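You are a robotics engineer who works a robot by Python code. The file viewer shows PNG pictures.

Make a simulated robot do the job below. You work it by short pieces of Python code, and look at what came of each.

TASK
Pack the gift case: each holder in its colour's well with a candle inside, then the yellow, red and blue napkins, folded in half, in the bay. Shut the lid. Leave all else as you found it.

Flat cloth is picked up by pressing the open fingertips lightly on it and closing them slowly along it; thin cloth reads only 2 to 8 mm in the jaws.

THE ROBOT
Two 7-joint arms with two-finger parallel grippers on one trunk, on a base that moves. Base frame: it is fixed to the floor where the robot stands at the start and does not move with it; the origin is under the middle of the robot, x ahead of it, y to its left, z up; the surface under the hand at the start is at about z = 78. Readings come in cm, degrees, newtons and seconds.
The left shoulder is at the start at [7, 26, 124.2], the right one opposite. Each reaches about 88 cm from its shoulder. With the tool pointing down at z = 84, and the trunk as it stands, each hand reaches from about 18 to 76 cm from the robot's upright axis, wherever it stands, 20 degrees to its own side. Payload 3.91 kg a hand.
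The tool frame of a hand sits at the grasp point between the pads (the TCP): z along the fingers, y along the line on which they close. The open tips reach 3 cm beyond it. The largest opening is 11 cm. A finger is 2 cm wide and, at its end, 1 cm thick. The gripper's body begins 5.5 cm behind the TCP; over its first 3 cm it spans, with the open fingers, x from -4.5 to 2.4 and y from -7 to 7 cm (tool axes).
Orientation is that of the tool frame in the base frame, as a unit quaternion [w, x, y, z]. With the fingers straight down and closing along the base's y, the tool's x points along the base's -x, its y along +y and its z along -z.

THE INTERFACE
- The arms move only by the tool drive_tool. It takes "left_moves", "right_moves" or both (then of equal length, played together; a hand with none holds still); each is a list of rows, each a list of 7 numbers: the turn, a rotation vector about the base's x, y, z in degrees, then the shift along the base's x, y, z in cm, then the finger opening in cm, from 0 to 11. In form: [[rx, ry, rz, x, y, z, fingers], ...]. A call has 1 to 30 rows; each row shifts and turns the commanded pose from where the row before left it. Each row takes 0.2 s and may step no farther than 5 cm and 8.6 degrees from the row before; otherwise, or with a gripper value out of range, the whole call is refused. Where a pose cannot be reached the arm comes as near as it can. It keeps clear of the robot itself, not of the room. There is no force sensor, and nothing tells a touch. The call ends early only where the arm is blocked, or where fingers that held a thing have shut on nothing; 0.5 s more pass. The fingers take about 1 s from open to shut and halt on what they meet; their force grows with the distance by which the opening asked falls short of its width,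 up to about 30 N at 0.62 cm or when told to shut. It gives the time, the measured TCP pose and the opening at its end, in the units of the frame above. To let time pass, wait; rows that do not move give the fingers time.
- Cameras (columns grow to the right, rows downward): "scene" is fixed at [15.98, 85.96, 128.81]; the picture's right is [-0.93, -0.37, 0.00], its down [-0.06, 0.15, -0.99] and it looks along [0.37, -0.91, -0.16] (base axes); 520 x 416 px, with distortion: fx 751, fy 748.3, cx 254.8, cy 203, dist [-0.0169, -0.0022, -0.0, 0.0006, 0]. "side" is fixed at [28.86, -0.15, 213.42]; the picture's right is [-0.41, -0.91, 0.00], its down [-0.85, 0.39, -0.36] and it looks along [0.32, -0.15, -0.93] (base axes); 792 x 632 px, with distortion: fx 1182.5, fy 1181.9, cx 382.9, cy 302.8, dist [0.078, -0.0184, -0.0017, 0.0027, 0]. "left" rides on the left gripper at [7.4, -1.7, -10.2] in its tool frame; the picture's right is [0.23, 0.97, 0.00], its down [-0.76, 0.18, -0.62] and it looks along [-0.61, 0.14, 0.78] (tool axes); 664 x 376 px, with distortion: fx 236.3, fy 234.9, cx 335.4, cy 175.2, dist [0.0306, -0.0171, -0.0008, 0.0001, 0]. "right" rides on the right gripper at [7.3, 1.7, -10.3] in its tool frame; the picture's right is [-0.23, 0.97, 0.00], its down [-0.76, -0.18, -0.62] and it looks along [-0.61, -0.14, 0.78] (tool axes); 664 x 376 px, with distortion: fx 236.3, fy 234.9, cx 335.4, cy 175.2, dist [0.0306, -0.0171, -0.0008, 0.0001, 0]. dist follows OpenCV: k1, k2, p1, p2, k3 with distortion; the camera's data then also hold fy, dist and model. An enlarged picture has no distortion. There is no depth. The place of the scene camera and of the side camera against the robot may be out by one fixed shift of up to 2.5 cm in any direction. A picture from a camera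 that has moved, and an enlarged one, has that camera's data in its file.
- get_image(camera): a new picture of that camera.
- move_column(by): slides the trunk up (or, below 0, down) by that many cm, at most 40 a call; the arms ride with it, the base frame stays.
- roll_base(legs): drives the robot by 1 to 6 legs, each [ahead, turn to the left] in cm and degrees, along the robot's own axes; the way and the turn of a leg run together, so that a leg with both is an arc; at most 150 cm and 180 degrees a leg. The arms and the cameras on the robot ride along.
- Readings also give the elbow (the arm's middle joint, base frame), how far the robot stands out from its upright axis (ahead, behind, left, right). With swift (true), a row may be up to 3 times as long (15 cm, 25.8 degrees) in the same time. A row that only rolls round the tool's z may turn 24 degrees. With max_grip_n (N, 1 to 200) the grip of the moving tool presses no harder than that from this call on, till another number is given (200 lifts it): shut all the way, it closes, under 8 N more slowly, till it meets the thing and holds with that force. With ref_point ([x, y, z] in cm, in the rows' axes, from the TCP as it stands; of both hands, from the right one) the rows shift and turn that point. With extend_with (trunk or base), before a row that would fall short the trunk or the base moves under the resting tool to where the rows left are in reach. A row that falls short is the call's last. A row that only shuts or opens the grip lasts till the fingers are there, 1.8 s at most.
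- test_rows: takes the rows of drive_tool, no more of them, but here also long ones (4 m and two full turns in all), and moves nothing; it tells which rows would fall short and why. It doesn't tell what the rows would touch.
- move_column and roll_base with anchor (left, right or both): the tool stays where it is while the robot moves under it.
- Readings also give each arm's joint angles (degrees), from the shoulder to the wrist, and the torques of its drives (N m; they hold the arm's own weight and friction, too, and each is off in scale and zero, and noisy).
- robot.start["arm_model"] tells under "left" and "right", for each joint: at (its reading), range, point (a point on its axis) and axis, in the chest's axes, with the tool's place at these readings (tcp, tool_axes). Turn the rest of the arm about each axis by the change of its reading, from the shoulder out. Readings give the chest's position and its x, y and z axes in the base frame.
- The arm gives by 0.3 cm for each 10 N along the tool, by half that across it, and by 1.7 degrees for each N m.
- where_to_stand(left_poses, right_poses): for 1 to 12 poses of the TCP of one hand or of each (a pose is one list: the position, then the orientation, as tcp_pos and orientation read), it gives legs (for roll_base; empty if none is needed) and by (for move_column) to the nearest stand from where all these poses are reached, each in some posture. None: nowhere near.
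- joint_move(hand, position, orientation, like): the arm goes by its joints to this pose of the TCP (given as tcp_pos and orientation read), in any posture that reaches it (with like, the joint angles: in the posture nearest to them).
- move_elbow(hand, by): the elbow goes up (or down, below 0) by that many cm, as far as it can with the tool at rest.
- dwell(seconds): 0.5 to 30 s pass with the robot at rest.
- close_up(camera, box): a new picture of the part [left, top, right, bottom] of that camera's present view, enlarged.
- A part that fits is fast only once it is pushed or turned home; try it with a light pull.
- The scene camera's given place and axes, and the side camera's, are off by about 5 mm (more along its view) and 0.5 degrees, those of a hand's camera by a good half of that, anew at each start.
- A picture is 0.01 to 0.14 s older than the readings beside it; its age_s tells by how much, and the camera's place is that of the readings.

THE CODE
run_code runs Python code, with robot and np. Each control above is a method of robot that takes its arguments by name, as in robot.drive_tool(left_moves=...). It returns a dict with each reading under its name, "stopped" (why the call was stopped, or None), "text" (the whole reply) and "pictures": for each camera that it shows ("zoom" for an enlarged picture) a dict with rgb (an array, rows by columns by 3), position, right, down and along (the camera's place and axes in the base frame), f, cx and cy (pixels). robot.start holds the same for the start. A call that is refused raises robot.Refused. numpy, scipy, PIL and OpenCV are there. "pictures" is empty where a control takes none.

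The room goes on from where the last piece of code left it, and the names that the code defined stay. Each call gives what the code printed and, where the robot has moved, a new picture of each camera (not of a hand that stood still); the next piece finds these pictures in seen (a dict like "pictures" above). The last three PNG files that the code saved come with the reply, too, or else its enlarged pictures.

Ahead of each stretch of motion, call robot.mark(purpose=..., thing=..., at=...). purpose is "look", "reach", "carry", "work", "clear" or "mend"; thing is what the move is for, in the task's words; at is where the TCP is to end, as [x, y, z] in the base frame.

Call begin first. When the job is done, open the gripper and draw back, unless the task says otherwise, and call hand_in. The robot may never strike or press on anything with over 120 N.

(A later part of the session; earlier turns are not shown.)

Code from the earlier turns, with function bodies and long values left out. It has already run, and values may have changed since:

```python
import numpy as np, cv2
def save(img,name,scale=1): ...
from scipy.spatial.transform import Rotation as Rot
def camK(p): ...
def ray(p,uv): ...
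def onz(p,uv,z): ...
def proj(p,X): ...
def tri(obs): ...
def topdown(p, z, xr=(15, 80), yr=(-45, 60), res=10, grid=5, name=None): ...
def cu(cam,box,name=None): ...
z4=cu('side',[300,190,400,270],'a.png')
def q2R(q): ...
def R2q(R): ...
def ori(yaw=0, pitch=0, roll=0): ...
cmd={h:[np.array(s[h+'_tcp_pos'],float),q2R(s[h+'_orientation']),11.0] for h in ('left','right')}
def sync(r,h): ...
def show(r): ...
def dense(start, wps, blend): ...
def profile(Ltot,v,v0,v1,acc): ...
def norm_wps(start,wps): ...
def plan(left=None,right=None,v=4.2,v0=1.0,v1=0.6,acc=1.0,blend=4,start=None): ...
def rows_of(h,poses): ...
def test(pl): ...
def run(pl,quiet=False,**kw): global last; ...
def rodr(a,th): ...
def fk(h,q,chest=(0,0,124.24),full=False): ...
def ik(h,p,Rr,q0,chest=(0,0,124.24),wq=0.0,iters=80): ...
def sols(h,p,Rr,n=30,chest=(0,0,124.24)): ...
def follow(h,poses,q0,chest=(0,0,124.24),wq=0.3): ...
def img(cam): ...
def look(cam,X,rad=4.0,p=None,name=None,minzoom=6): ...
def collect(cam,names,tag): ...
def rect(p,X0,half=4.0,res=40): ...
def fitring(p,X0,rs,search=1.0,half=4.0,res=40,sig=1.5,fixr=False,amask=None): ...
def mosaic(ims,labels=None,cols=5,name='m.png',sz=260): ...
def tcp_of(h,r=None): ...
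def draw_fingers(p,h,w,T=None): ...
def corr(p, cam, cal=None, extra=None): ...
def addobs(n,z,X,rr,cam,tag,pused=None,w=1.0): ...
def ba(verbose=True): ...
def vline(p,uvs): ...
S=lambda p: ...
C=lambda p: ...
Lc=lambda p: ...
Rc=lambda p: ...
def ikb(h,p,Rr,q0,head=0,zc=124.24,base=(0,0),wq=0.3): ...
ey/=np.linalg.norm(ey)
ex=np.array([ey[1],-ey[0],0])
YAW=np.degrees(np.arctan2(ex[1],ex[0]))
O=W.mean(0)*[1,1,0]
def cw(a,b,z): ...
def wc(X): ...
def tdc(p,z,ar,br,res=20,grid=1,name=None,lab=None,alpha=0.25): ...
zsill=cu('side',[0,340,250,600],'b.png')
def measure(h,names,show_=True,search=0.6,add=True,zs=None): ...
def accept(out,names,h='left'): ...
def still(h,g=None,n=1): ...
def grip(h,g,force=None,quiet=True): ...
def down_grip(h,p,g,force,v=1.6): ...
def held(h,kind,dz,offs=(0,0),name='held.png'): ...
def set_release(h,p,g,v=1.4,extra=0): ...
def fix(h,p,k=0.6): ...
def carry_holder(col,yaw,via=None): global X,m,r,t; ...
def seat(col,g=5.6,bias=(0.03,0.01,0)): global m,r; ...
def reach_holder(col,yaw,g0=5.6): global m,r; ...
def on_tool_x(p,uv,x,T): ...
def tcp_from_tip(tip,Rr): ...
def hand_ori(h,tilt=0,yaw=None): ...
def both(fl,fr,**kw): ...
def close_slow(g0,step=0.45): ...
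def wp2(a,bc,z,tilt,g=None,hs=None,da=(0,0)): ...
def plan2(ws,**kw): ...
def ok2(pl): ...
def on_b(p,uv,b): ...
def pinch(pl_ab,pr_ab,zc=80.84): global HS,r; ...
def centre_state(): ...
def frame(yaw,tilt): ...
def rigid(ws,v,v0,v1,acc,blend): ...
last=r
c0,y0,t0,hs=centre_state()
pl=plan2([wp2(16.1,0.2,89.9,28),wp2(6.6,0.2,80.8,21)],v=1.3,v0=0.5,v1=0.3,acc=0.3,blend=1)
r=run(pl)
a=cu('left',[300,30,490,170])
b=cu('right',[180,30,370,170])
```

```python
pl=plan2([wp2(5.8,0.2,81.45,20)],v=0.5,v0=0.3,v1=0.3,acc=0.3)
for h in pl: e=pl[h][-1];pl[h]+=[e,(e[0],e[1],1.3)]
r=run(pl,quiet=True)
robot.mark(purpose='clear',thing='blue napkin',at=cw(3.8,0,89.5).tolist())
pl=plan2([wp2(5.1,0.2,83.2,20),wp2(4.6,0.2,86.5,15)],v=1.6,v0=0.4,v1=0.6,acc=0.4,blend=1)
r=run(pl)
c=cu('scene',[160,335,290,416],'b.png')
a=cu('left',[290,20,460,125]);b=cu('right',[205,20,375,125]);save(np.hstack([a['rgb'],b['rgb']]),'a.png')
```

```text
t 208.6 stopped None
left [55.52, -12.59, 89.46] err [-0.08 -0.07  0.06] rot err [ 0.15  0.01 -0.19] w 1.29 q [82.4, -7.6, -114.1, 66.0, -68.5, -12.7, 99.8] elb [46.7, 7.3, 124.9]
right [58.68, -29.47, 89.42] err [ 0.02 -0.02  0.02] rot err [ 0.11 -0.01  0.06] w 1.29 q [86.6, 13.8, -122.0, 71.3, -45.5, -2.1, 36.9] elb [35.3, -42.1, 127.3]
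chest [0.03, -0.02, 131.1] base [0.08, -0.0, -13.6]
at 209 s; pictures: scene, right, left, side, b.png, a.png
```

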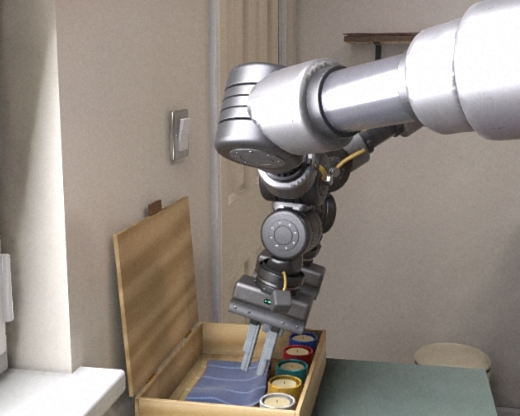

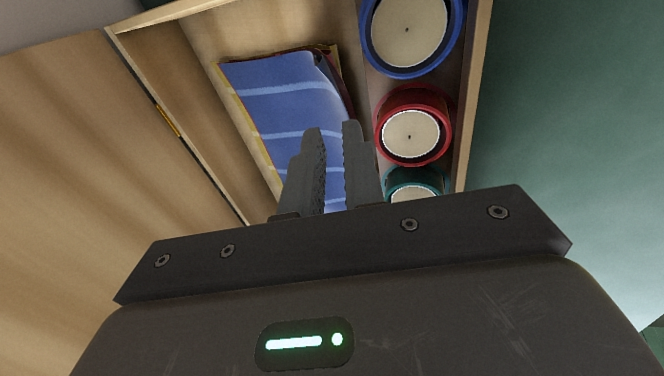

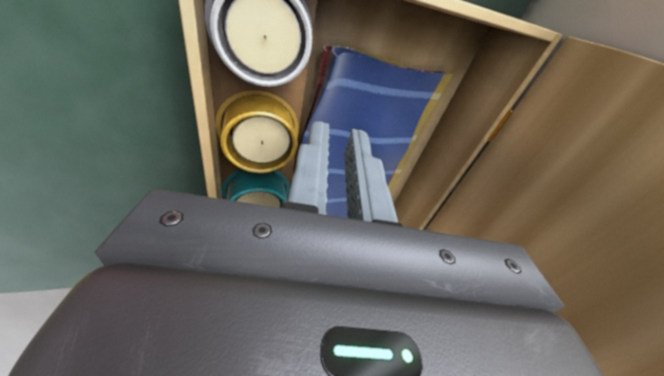

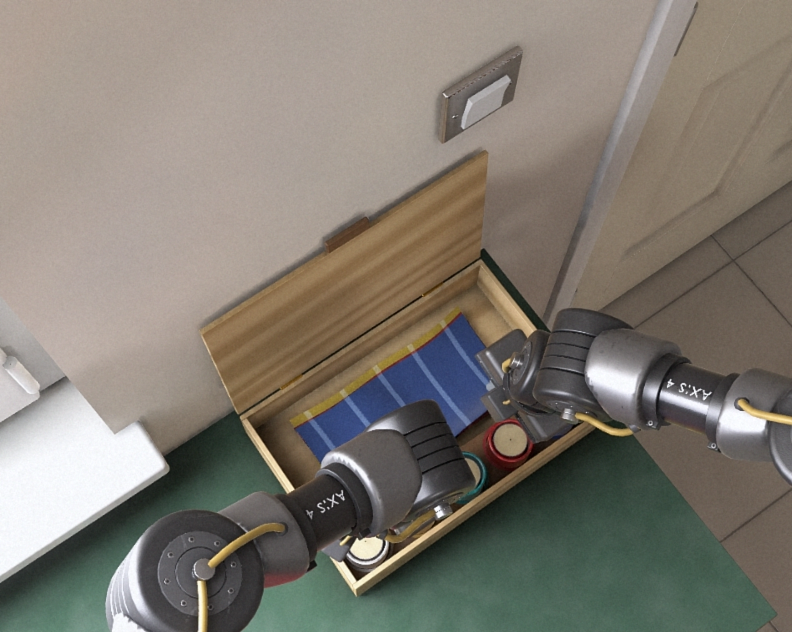

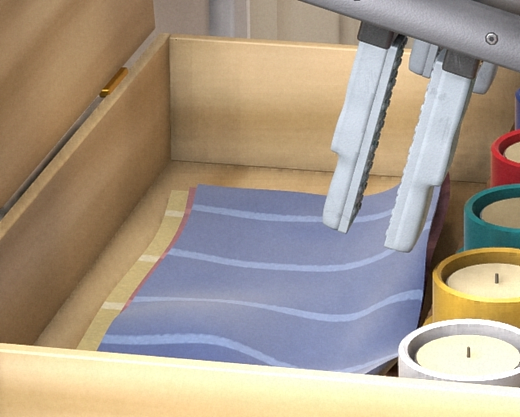

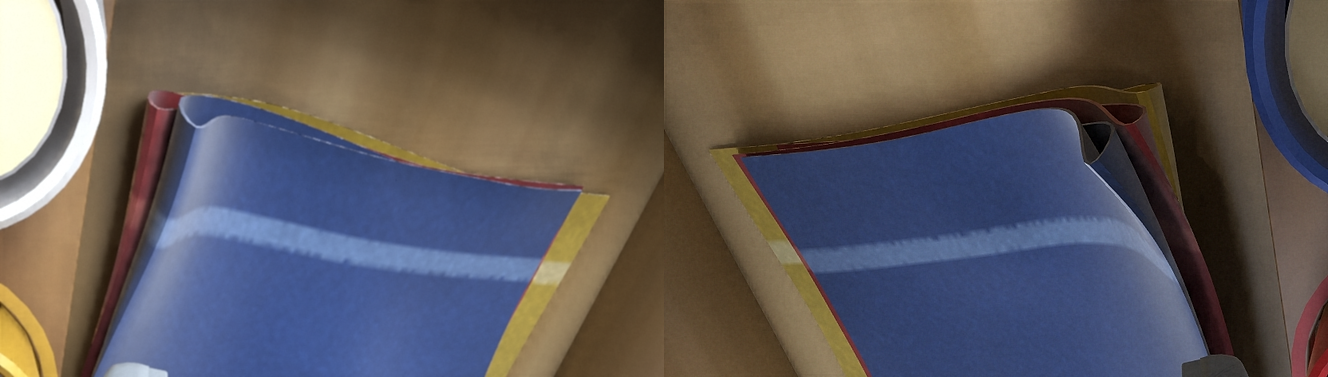

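```python
print('right blue lip',on_b(Rc(b),[(433,162),(415,118),(448,127),(390,108)],-12.2),'red',on_b(Rc(b),[(478,110),(440,105)],-12.3),'yellow',on_b(Rc(b),[(496,84),(440,88)],-12.4))
print('left blue lip',on_b(Lc(a),[(181,100),(197,128),(230,115)],12.6),'red',on_b(Lc(a),[(149,96)],12.6))
a2=cu('left',[300,35,411,98]);b2=cu('right',[265,30,376,93]);save(np.hstack([a2['rgb'],b2['rgb']]),'a.png')
c2=cu('scene',[215,345,302,415],'b.png')
```

```text
right blue lip [[  5.33 -12.2   84.05]
 [  6.99 -12.2   80.25]
 [  5.8  -12.2   81.65]
 [  8.18 -12.2   78.67]] red [[  5.27 -12.3   81.19]
 [  6.47 -12.3   79.99]] yellow [[  5.3  -12.4   79.57]
 [  6.85 -12.4   78.73]]
left blue lip [[ 5.05 12.6  79.93]
 [ 4.79 12.6  82.14]
 [ 5.99 12.6  80.45]] red [[ 4.31 12.6  80.16]]
at 209 s; pictures: a.png, b.png
```

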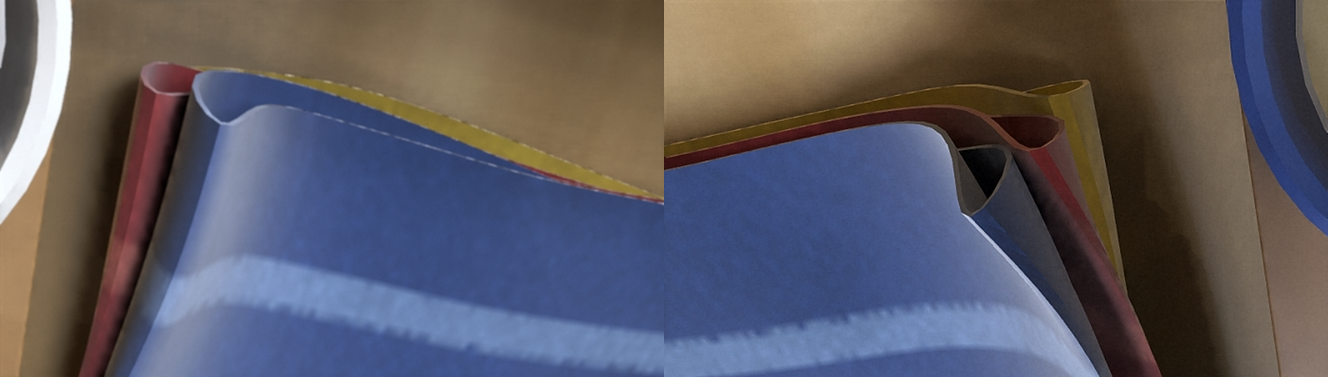

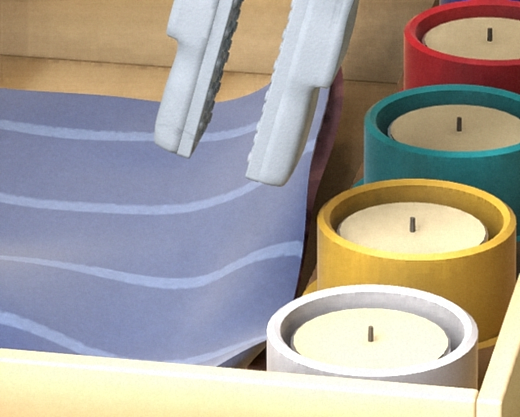

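```python
pl=plan2([wp2(8.4,0.2,84.6,12,0,hs=10.5,da=(-0.6,0)),wp2(8.3,0.2,82.4,12,0,hs=10.5,da=(-0.7,0)),wp2(5.7,0.2,80.5,12,0,hs=10.5,da=(-0.5,0)),wp2(5.4,0.2,79.75,12,0,hs=10.5,da=(-0.4,0))],v=1.0,v0=0.5,v1=0.2,acc=0.25,blend=[1.5,1,0.5])
assert ok2(pl)
robot.mark(purpose='work',thing='napkins',at=cw(4.8,0.2,82.7).tolist())
r=run(pl)
a=cu('left',[280,60,450,190]);b=cu('right',[215,50,385,180]);save(np.hstack([a['rgb'],b['rgb']]),'a.png')
c=cu('scene',[160,335,290,416],'b.png')
```

```text
13 every row is in reach
t 211.6 stopped None
left [55.77, -10.65, 82.72] err [-0.03 -0.09  0.04] rot err [-0.05  0.02  0.25] w 0.0 q [75.7, -6.8, -118.1, 58.4, -61.0, -11.1, 93.4] elb [46.0, 8.1, 120.5]
right [59.95, -31.22, 82.73] err [ 0.01 -0.07  0.05] rot err [-0.08 -0.24  0.  ] w 0.0 q [78.2, 8.1, -124.7, 52.0, -42.7, 5.5, 29.0] elb [35.6, -38.4, 121.7]
chest [0.04, -0.03, 131.15] base [0.08, -0.0, -13.6]
at 212 s; pictures: scene, right, left, side, a.png, b.png
```

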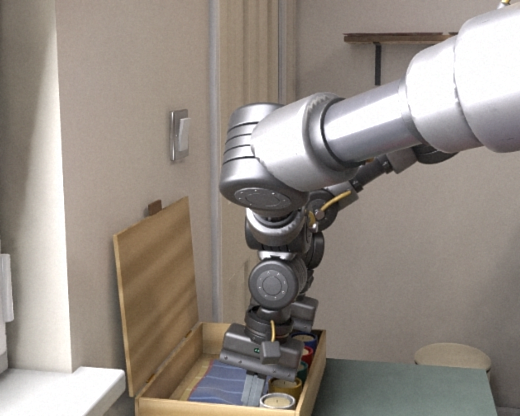

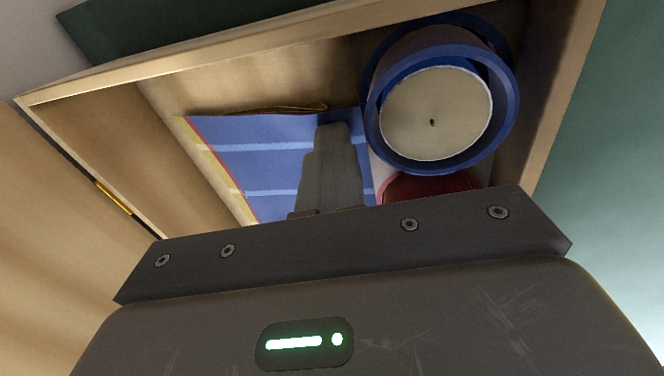

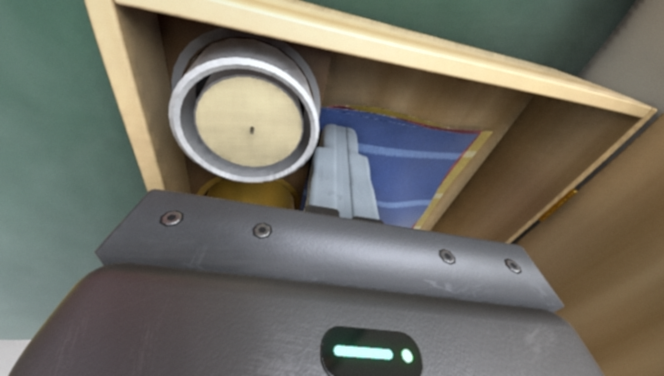

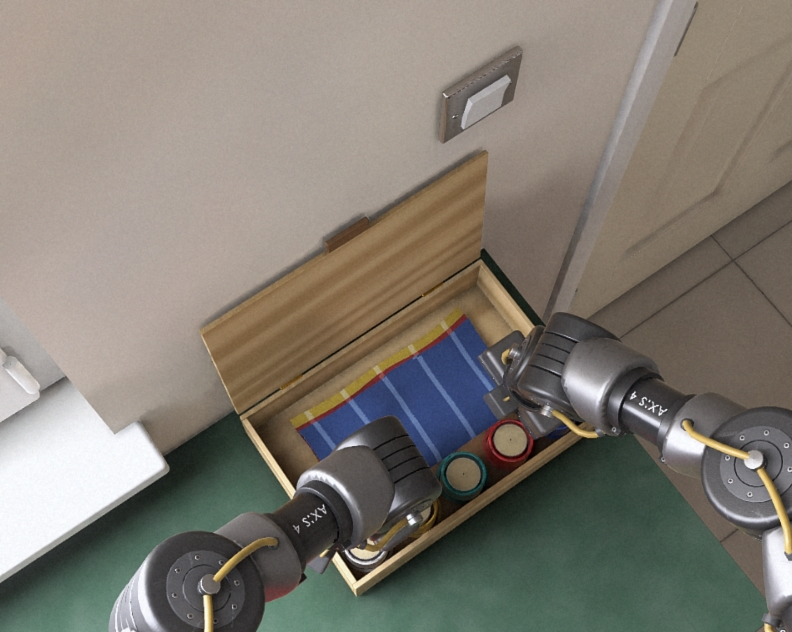

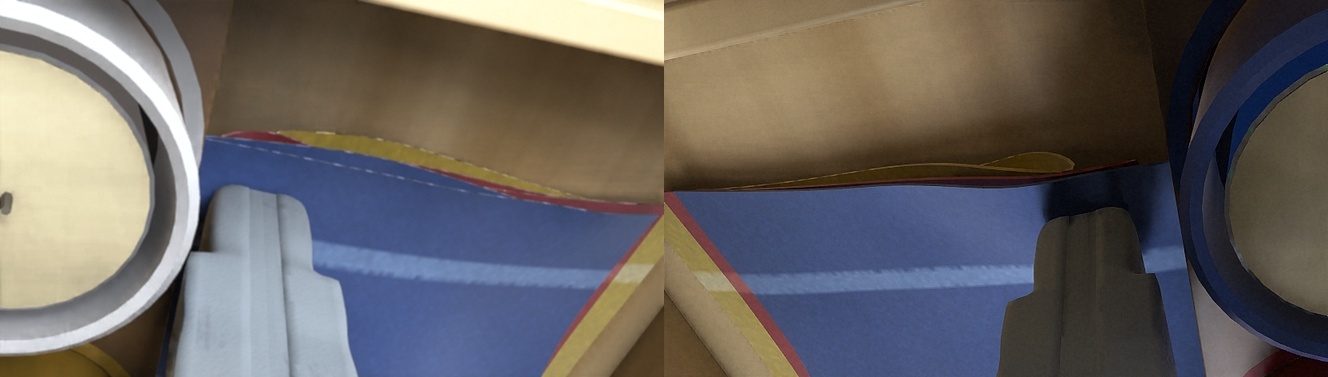

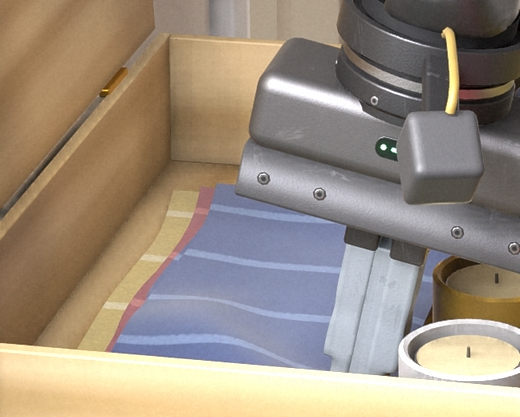

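```python
robot.mark(purpose='clear',thing='napkins',at=cw(4,0.2,91).tolist())
pl=plan2([wp2(4.8,0.2,88.5,12,0,hs=10.5,da=(-0.4,0))],v=2.0,v0=0.5,v1=0.8,acc=0.5)
r=run(pl)
a=cu('left',[290,30,460,135]);b=cu('right',[205,30,375,135]);save(np.hstack([a['rgb'],b['rgb']]),'a.png')
c=cu('scene',[160,335,290,416],'b.png')
sw1=S(cu('side',[420,35,560,147]));sw2=C(cu('scene',[140,100,220,164]))
save(np.hstack([sw1['rgb'],cv2.resize(sw2['rgb'],(520,416))[np.r_[0:416,[415]*(sw1['rgb'].shape[0]-416)]]]),'c.png')
print(sw1['rgb'].shape,sw2['rgb'].shape)
print('sill/wall',wc(onz(S(zsill),[(414,197),(355,230)],93.3)),'table back',wc(onz(S(zsill),[(480,280),(640,174)],78.0)))
```

```text
t 213.5 stopped None
left [55.22, -10.68, 91.49] err [ 0.01 -0.02  0.06] rot err [-0.05  0.01  0.33] w 0.0 q [85.1, -3.5, -112.6, 72.5, -69.6, -9.9, 101.8] elb [48.0, 9.8, 126.7]
right [59.37, -31.32, 91.45] err [ 0.02 -0.07  0.02] rot err [-0.18 -0.16  0.07] w 0.0 q [88.8, 13.6, -122.1, 67.8, -49.1, 3.5, 34.8] elb [35.4, -41.9, 128.7]
chest [0.03, -0.0, 131.1] base [0.08, -0.0, -13.6]
(632, 792, 3) (417, 520, 3)
sill/wall [[22.72 26.53 93.3 ]
 [22.91 29.37 93.3 ]] table back [[22.67 26.24 78.  ]
 [22.74 17.07 78.  ]]
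at 214 s; pictures: scene, right, left, side, a.png, b.png, c.png
```

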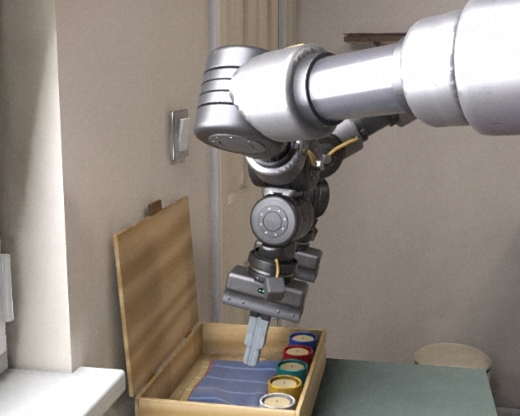

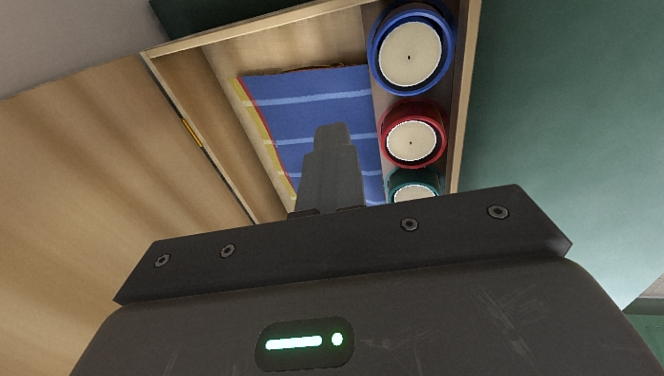

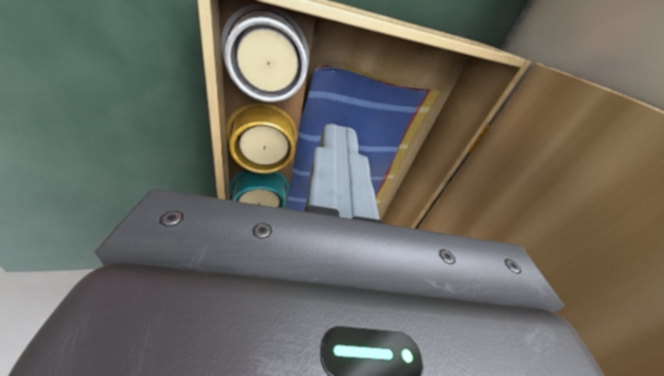

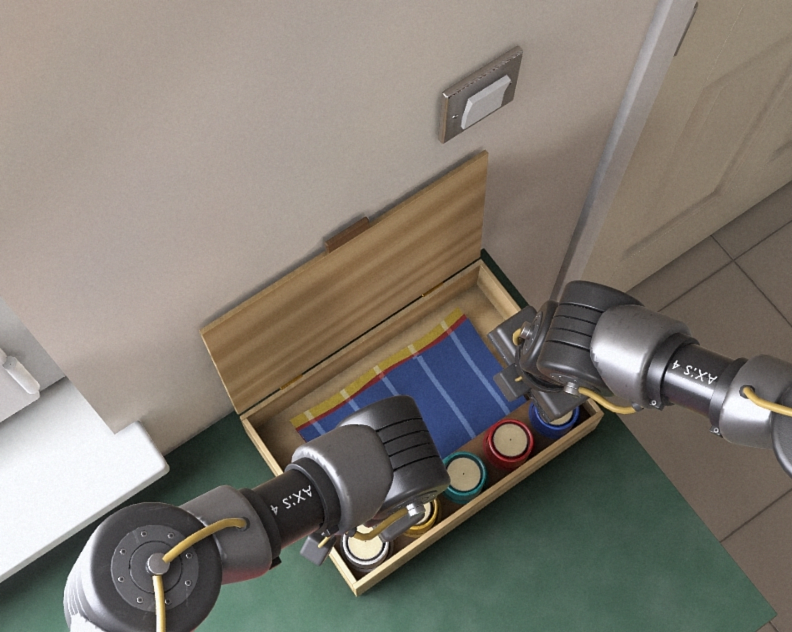

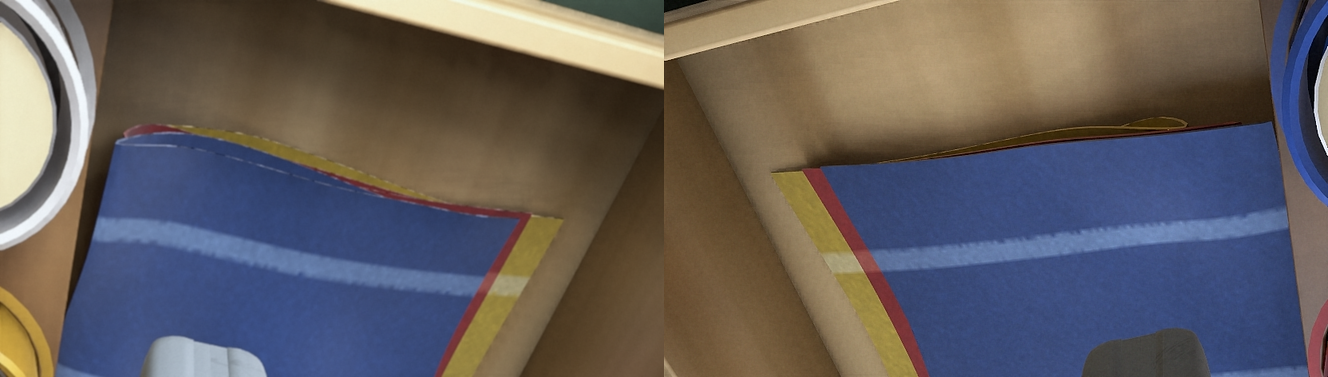

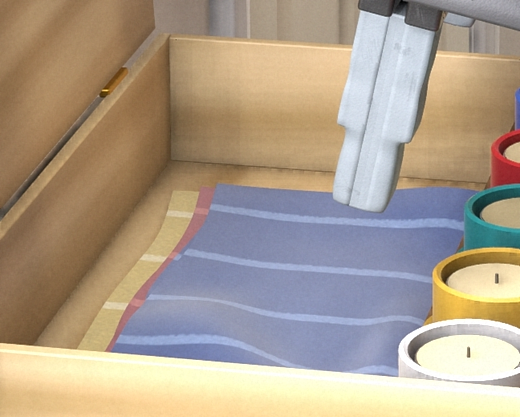

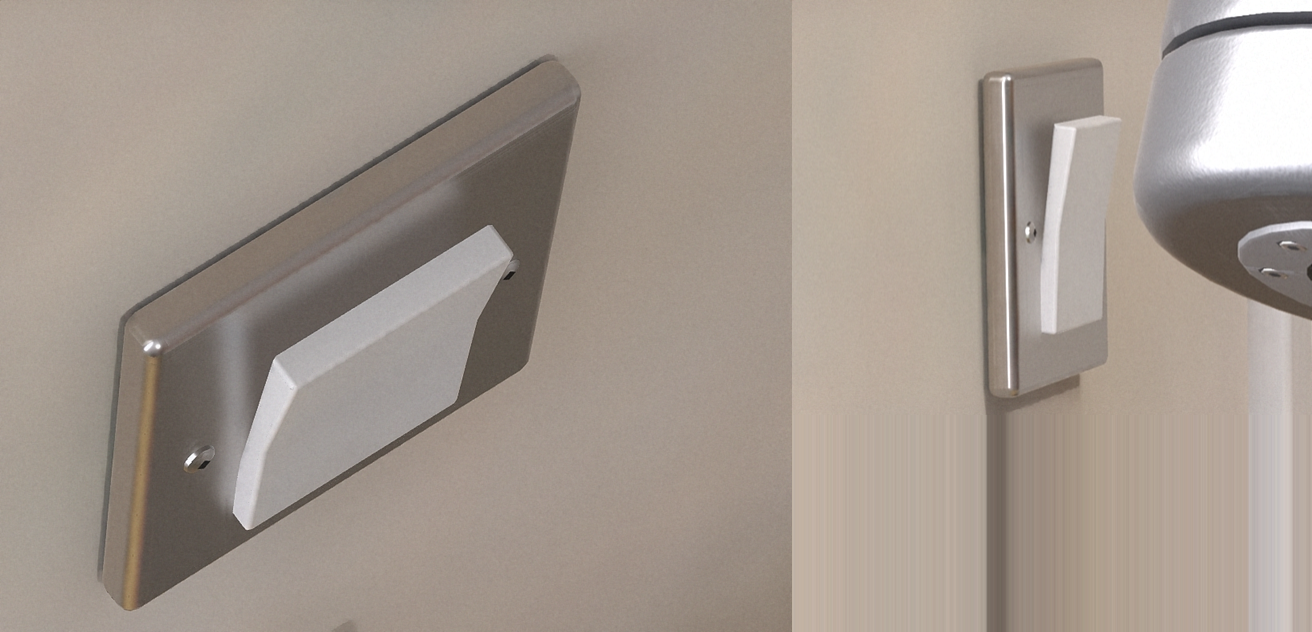

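```python
print('switch plate back corner',wc(tri([(sw1,(122,318)),(sw2,(983-792,78))])[0]),'front',wc(tri([(sw1,(152,350)),(sw2,(1008-792,78))])[0]))
def lid_ori(th): return Rot.from_rotvec(-np.radians(th)*ey)*ori(YAW)
def lid_pose(a,z,th,g=None,b=0.0):
    Rr=lid_ori(th);return (tcp_from_tip(cw(a,b,z),Rr),Rr,g)
TH0=40
pre=lid_pose(21.8-3*np.sin(np.radians(TH0)),108.45+3*np.cos(np.radians(TH0)),TH0,7.0)
via=(tcp_from_tip(cw(11,-3,106),Rot.from_rotvec(-np.radians(33)*ey)*ori(YAW+15)),Rot.from_rotvec(-np.radians(33)*ey)*ori(YAW+15),6.0)
park=(cw(4,37,109),hand_ori('left',0),8.0)
pl=plan(left=[(cw(2,22,100),hand_ori('left',4),5),park],right=[via,pre],v=3.8,v0=0.8,v1=0.5,acc=0.6,blend=5)
ok2(pl)
head=last['robot x, y, heading'][2]
q=np.array(last['right_joint angles'])
for p in pl['right'][::3]+[pl['right'][-1]]:
    q,e,el=ikb('right',p[0],p[1],q,head,131.1);print(wc(p[0]+p[1].apply([0,0,3])),q.round(0),round(e,2),el.round(0))
HG=np.array([19.95,84.55])
for ph in np.linspace(94,0,8):
    th=TH0+(66-TH0)*(94-ph)/94;pv=HG+24.7*np.array([-np.cos(np.radians(ph)),np.sin(np.radians(ph))])
    p=lid_pose(pv[0],pv[1],th);q,e,el=ikb('right',p[0],p[1],q,head,131.1);print(round(ph),pv,q.round(0),round(e,2),el.round(0))
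```

```text
switch plate back corner [ 22.93 -11.21 123.38] front [ 22.23 -11.26 123.38]
19 every row is in reach
[  4.95 -10.11  88.92] [ 80.  17. -99.  64. -64.  -8.  24.] 0.0 [ 34. -43. 124.]
[ 5.87 -8.92 91.51] [ 82.  18. -98.  68. -63.  -8.  37.] 0.0 [ 34. -44. 125.]
[ 7.41 -7.06 95.79] [ 85.  20. -96.  75. -61. -10.  60.] 0.0 [ 34. -45. 127.]
[  9.01  -5.22 100.27] [ 88.  20. -94.  81. -61. -14.  83.] 0.0 [ 34. -45. 129.]
[ 10.73  -3.44 104.77] [ 91.  19. -93.  84. -62. -19. 107.] 0.0 [ 34. -45. 131.]
[ 16.48  -1.14 108.93] [ 89.  12. -84.  73. -63. -23. 114.] 0.0 [ 36. -41. 131.]
[ 19.87  -0.   110.75] [ 87.   7. -77.  64. -63. -27. 111.] 0.0 [ 37. -38. 130.]
[ 19.87  -0.   110.75] [ 87.   7. -76.  64. -64. -28. 111.] 0.0 [ 37. -38. 130.]
94 [ 21.67 109.19] [ 84.   4. -71.  56. -61. -30. 102.] 0.0 [ 37. -36. 128.]
81 [ 15.9  108.92] [ 82.  15. -75.  81. -63. -36. 117.] 0.0 [ 35. -42. 127.]
67 [ 10.36 107.31] [ 79.  22. -77.  99. -62. -43. 125.] 0.0 [ 33. -46. 125.]
54 [  5.33 104.46] [ 70.  27. -75. 111. -60. -53. 124.] 0.0 [ 29. -49. 120.]
40 [  1.11 100.52] [ 50.  32. -63. 119. -44. -63.  98.] 0.0 [ 22. -50. 110.]
27 [-2.09 95.71] [ 32.  35. -65. 120.   3. -60.  53.] 0.0 [ 14. -50. 104.]
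13 [-4.07 90.29] [ 20.  33. -64. 115.  21. -47.  33.] 0.0 [  8. -48. 100.]
0 [-4.75 84.55] [ 12.  30. -62. 105.  24. -32.  28.] 0.0 [  5. -45.  98.]
at 214 s; pictures: scene, side
```

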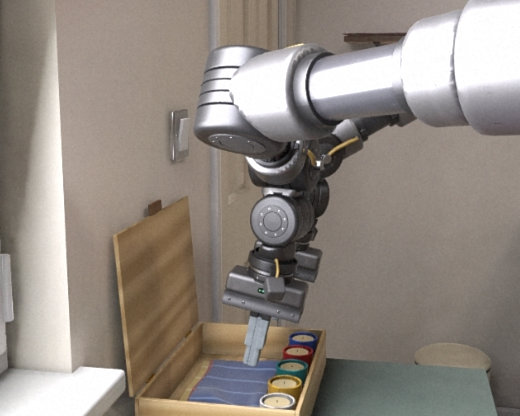

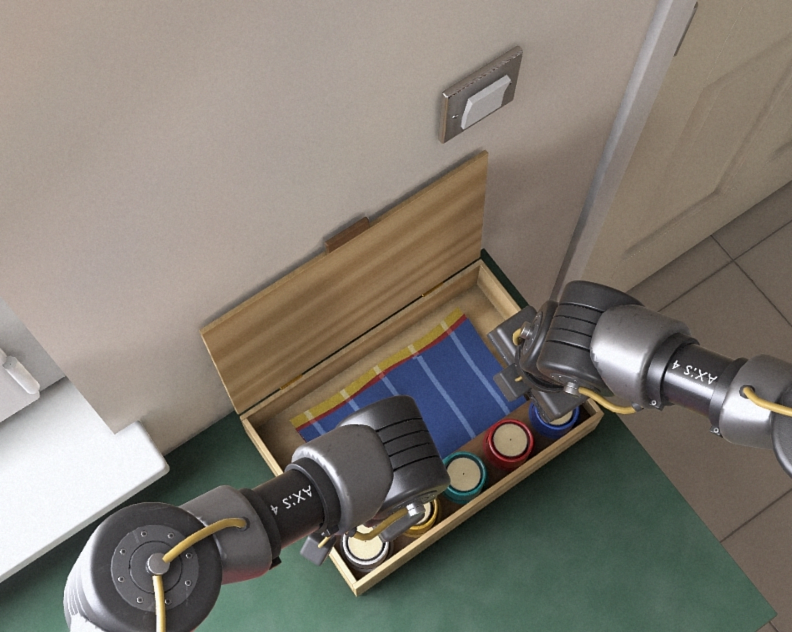

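```python
robot.mark(purpose='reach',thing='lid',at=lid_pose(21.8,108.45,TH0)[0].tolist())
r=run(pl)
t1=Rc(cu('right',[275,70,395,138],'a.png'))
t2=C(cu('scene',[115,170,205,242],'b.png'))
d=S(cu('side',[220,230,620,610]));tdc(d,79.5,(-4,22),(-19,19),res=26,grid=2,name='c.png')
```

```text
t 217.8 stopped None
left [50.65, 15.15, 108.98] err [-0.09 -0.11 -0.02] rot err [ 0.09 -0.07 -0.04] w 7.9 q [113.5, 38.5, -116.2, 121.4, -71.2, 9.9, 104.1] elb [46.5, 37.5, 142.5]
right [71.02, -18.69, 113.06] err [-0.04 -0.03  0.01] rot err [ 0.02 -0.18  0.11] w 6.94 q [93.5, 7.6, -91.0, 66.1, -56.7, -18.6, 119.6] elb [36.9, -37.8, 133.5]
chest [0.02, -0.04, 131.21] base [0.08, -0.0, -13.6]
at 218 s; pictures: scene, right, left, side, a.png, b.png, c.png
```

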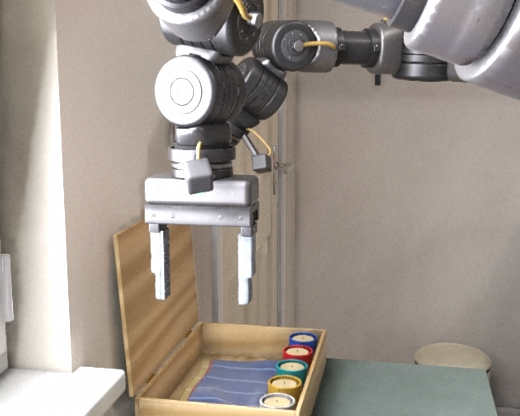

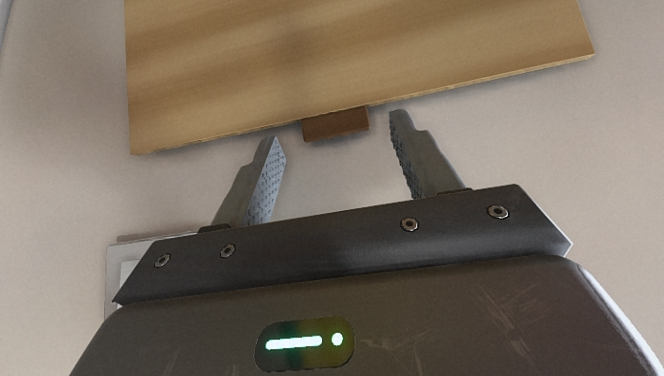

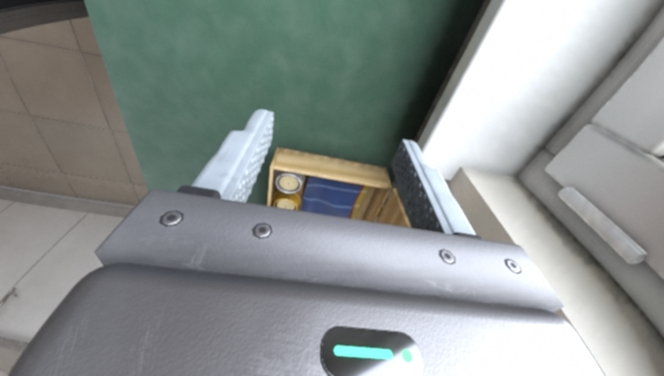

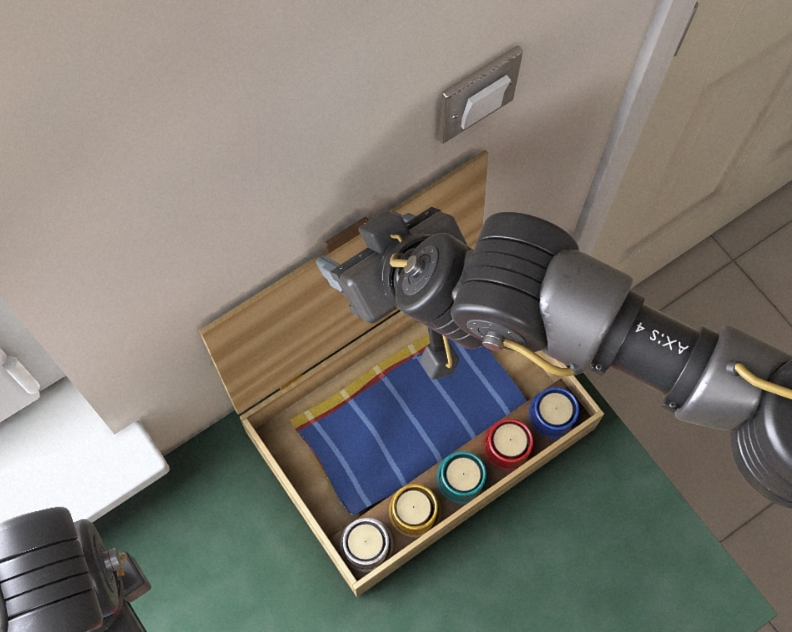

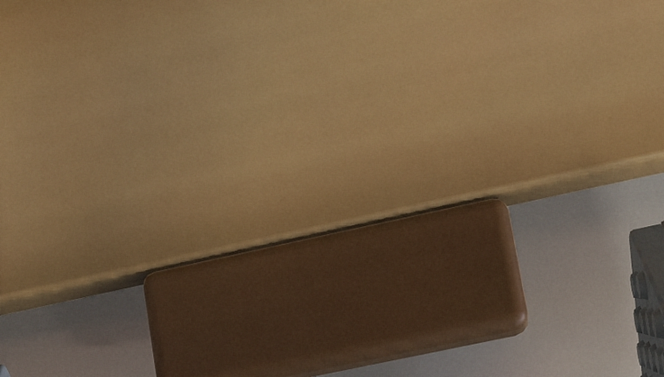

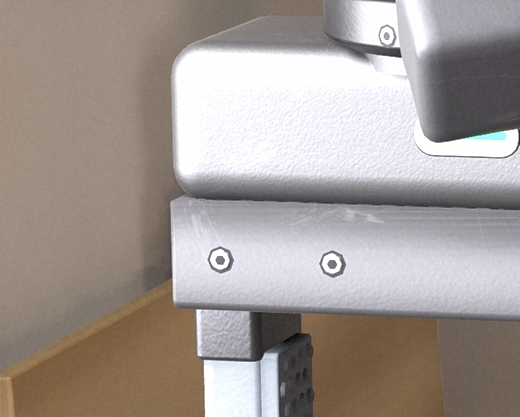

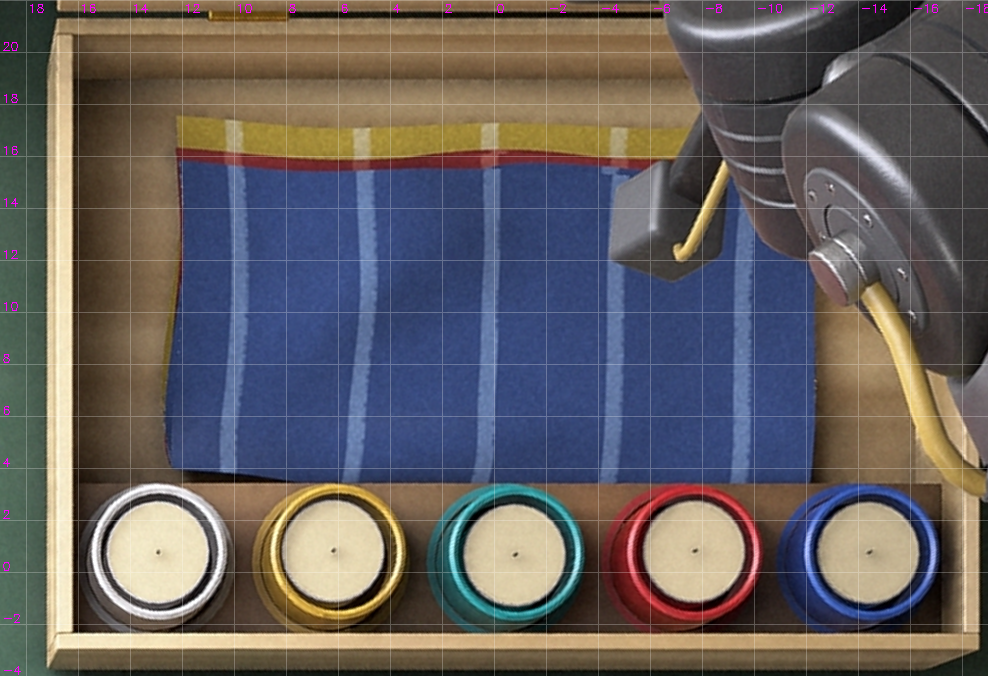

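```python
t1=Rc(cu('right',[280,92,392,156],'a.png'))
t3=S(cu('side',[315,205,385,261]));
hg1=S(cu('side',[262,365,322,413]));hg2=C(cu('scene',[130,370,190,416]))
save(np.hstack([cv2.resize(hg1['rgb'],(521,416)),hg2['rgb'][:416]]),'b.png')
lc=cu('left',[255,140,415,231],'c.png')
```

```text
at 218 s; pictures: a.png, b.png, c.png
```

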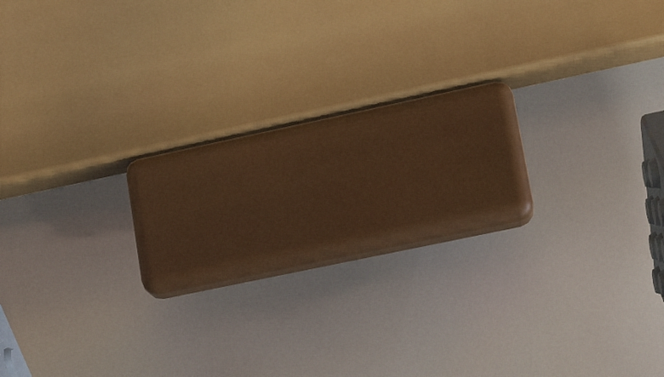

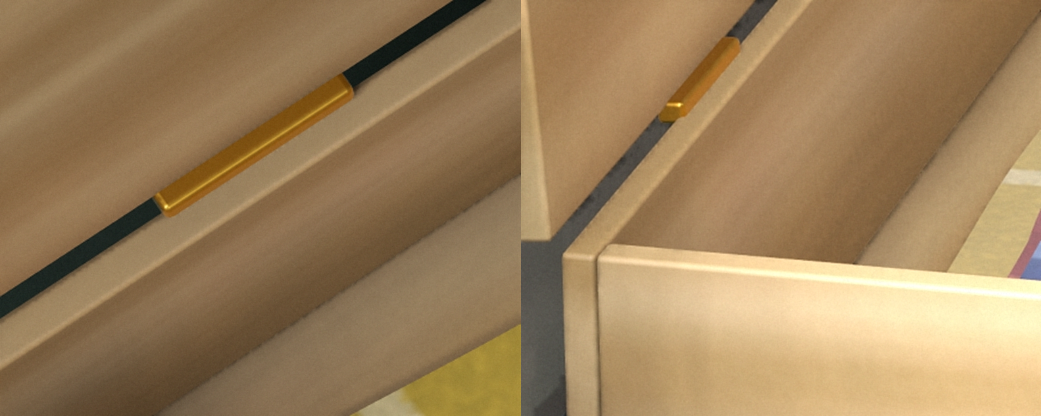

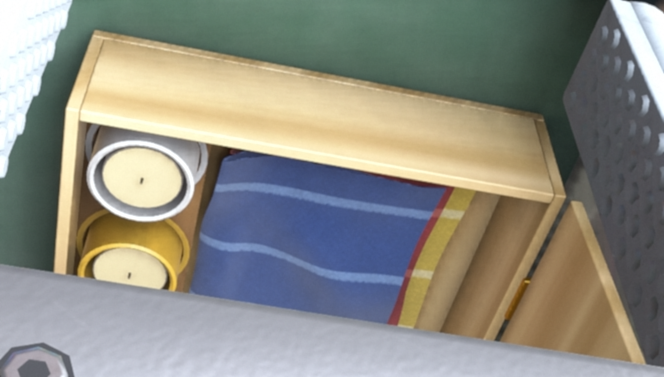

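```python
def on_a(p,uv,a_):
    c,v=ray(p,uv);t=(a_-(c-O)@ex)/(v@ex);return wc(c+v*t[:,None])
print('tab bottom',on_a(t1,[(126,160),(511,81)],21.6),'top',on_a(t1,[(146,294),(535,217)],21.72))
pr_=Rc(img('right'));print('lid corners',on_a(pr_,[(131,153),(594,53)],21.55))
print('tri tab top +b',wc(tri([(t1,(526,210)),(S(z4),(213,432))])[0]),'-b',wc(tri([(t1,(153,285)),(S(z4),(541,236))])[0]))
q_=on_b(hg2,[(30,239),(44,254)],17.1);print('lid bottom inner, case back corner',q_)
print('hinge ends',wc(tri([(hg1,(170*792/521,208*632/416)),(hg2,(680-521,106))])[0]))
# rotation centre from closed -> open
c1=np.array([19.8,84.55]);o1=c1+(q_[0]-q_[1])[[0,2]]-[0,0.05];c2=np.array([-3.6,84.55]);o2=np.array([21.55,108.0])
ang=np.arctan2(*(o2-o1)[::-1])-np.arctan2(*(c2-c1)[::-1]);Rm=np.array([[np.cos(ang),-np.sin(ang)],[np.sin(ang),np.cos(ang)]])
HG=np.linalg.solve(np.eye(2)-Rm,(o1+o2)/2-Rm@(c1+c2)/2);print('open angle',np.degrees(ang),'len',np.linalg.norm(o2-o1),'hinge',HG)
```

```text
tab bottom [[ 21.6   -2.46 108.17]
 [ 21.6    2.47 108.23]] top [[ 21.72  -2.45 109.94]
 [ 21.72   2.45 109.98]]
lid corners [[ 21.55 -16.98 107.98]
 [ 21.55  16.92 108.06]]
tri tab top +b [ 21.8    2.41 109.82] -b [ 21.65  -2.33 109.87]
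lid bottom inner, case back corner [[19.96 17.1  84.67]
 [19.73 17.1  84.43]]
hinge ends [19.74 11.42 84.61]
open angle -93.73018737397344 len 23.310433986207315 hinge [19.98 84.51]
at 218 s; pictures: none, as the robot has not moved
```

```python
TIP=np.array([21.8,108.55]);PV=np.array([21.92,109.3]);HG=np.array([19.97,84.52])
g=lid_pose(TIP[0],TIP[1],TH0,6.4)
pl=plan(right=[g],v=1.0,v0=0.6,v1=0.2,acc=0.3)
e=pl['right'][-1];pl['right']+=[e,(e[0],e[1],0)]
r=run(pl,max_grip_n=14)
print('tip',wc(np.array(r['right_tcp_pos'])+q2R(r['right_orientation']).apply([0,0,3])))
t1=Rc(cu('right',[265,95,400,172],'a.png'))
t3=S(cu('side',[305,195,405,275],'b.png'))
def arc(al0,al1,th1=66,v=2.2):
    R0_=lid_ori(TH0);off=R0_.inv().apply(tcp_from_tip(cw(TIP[0],0,TIP[1]),R0_)-cw(PV[0],0,PV[1]))
    Lr=np.linalg.norm(PV-HG)*np.radians(al1-al0);out=[]
    for f in profile(Lr,v,0.35,0.2,0.22)[1:]:
        al=al0+(al1-al0)*f;c_,s_=np.cos(np.radians(al)),np.sin(np.radians(al));d=PV-HG
        pv=HG+np.array([c_*d[0]-s_*d[1],s_*d[0]+c_*d[1]]);Rr=lid_ori(TH0+(th1-TH0)*al/93.7)
        out.append((cw(pv[0],0,pv[1])+Rr.apply(off),Rr,0.0))
    return {'right':out}
pa=arc(0,93.7);print(len(pa['right']));print(robot.test_rows(right_moves=rows_of('right',pa['right'][:30]))['text'])
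```

```text
t 220.6 stopped None
left [50.68, 15.23, 109.05] err [-0.06 -0.03  0.05] rot err [ 0.09 -0.07 -0.04] w 7.9 q [113.6, 38.6, -116.2, 121.3, -71.3, 10.0, 104.1] elb [46.5, 37.5, 142.5]
right [72.9, -18.37, 110.83] err [-0.06 -0.05 -0.02] rot err [-0.09 -0.15  0.06] w 4.98 q [91.3, 4.7, -92.2, 58.7, -53.2, -17.0, 115.1] elb [37.5, -35.9, 132.0]
chest [0.02, 0.0, 131.21] base [0.08, -0.0, -13.6]
tip [ 21.74  -0.04 108.54]
27
every row is in reach
at 221 s; pictures: scene, right, side, a.png, b.png
```

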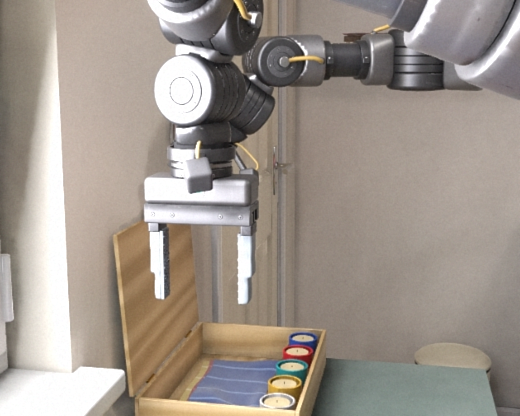

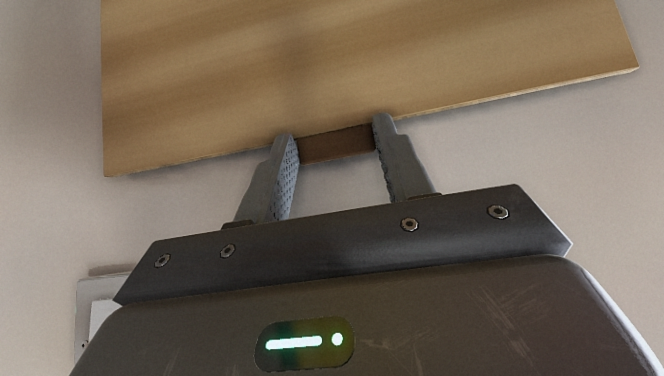

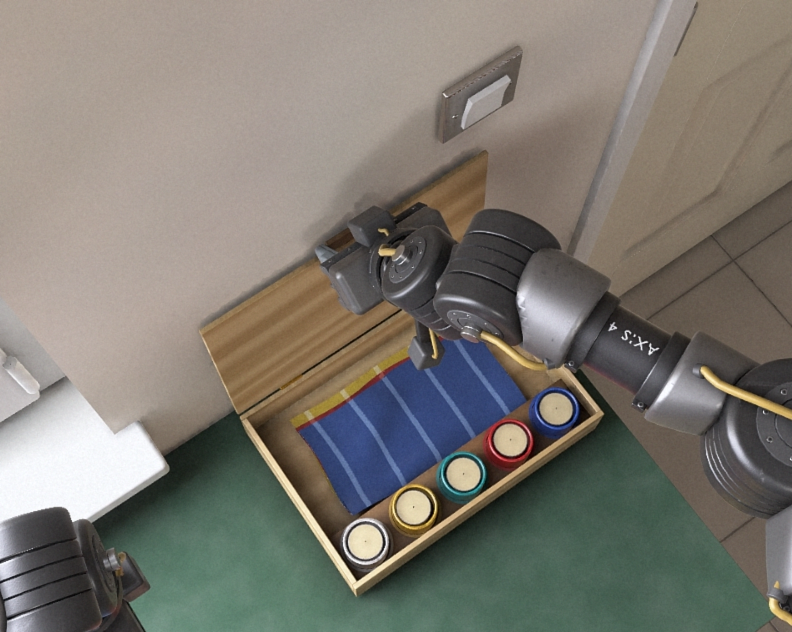

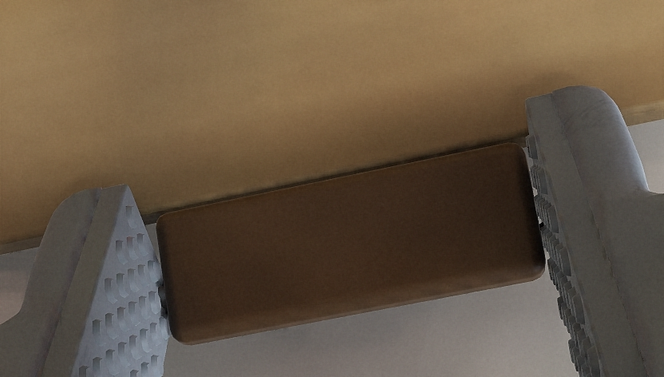

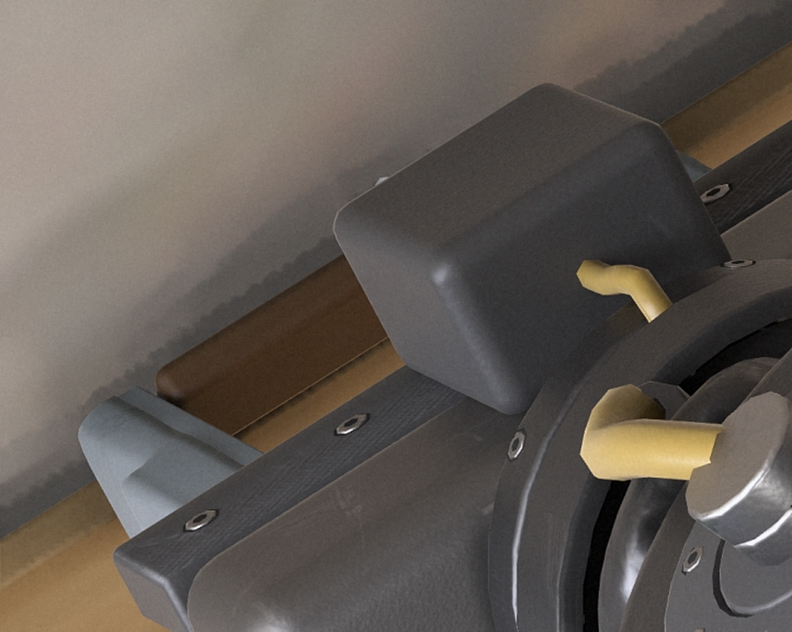

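```python
robot.mark(purpose='work',thing='lid',at=pa['right'][-1][0].tolist())
r=run(arc(0,36))
t1=Rc(cu('right',[265,95,400,172],'a.png'))
print(r['right_joint torques'])
```

```text
t 224.0 stopped None
left [50.64, 15.2, 109.07] err [-0.1  -0.06  0.07] rot err [ 0.09 -0.07 -0.04] w 7.9 q [113.7, 38.6, -116.2, 121.3, -71.3, 10.0, 104.1] elb [46.4, 37.5, 142.5]
right [57.93, -21.08, 106.93] err [-0.1  -0.05  0.05] rot err [ 0.07  0.   -0.11] w 4.98 q [85.3, 25.8, -95.2, 108.4, -49.3, -46.1, 131.8] elb [31.7, -48.6, 128.0]
chest [-0.03, -0.02, 131.17] base [0.08, -0.0, -13.6]
[19.96, 1.02, 11.78, 1.48, 0.71, -0.33, 0.05]
at 224 s; pictures: scene, right, side, a.png
```

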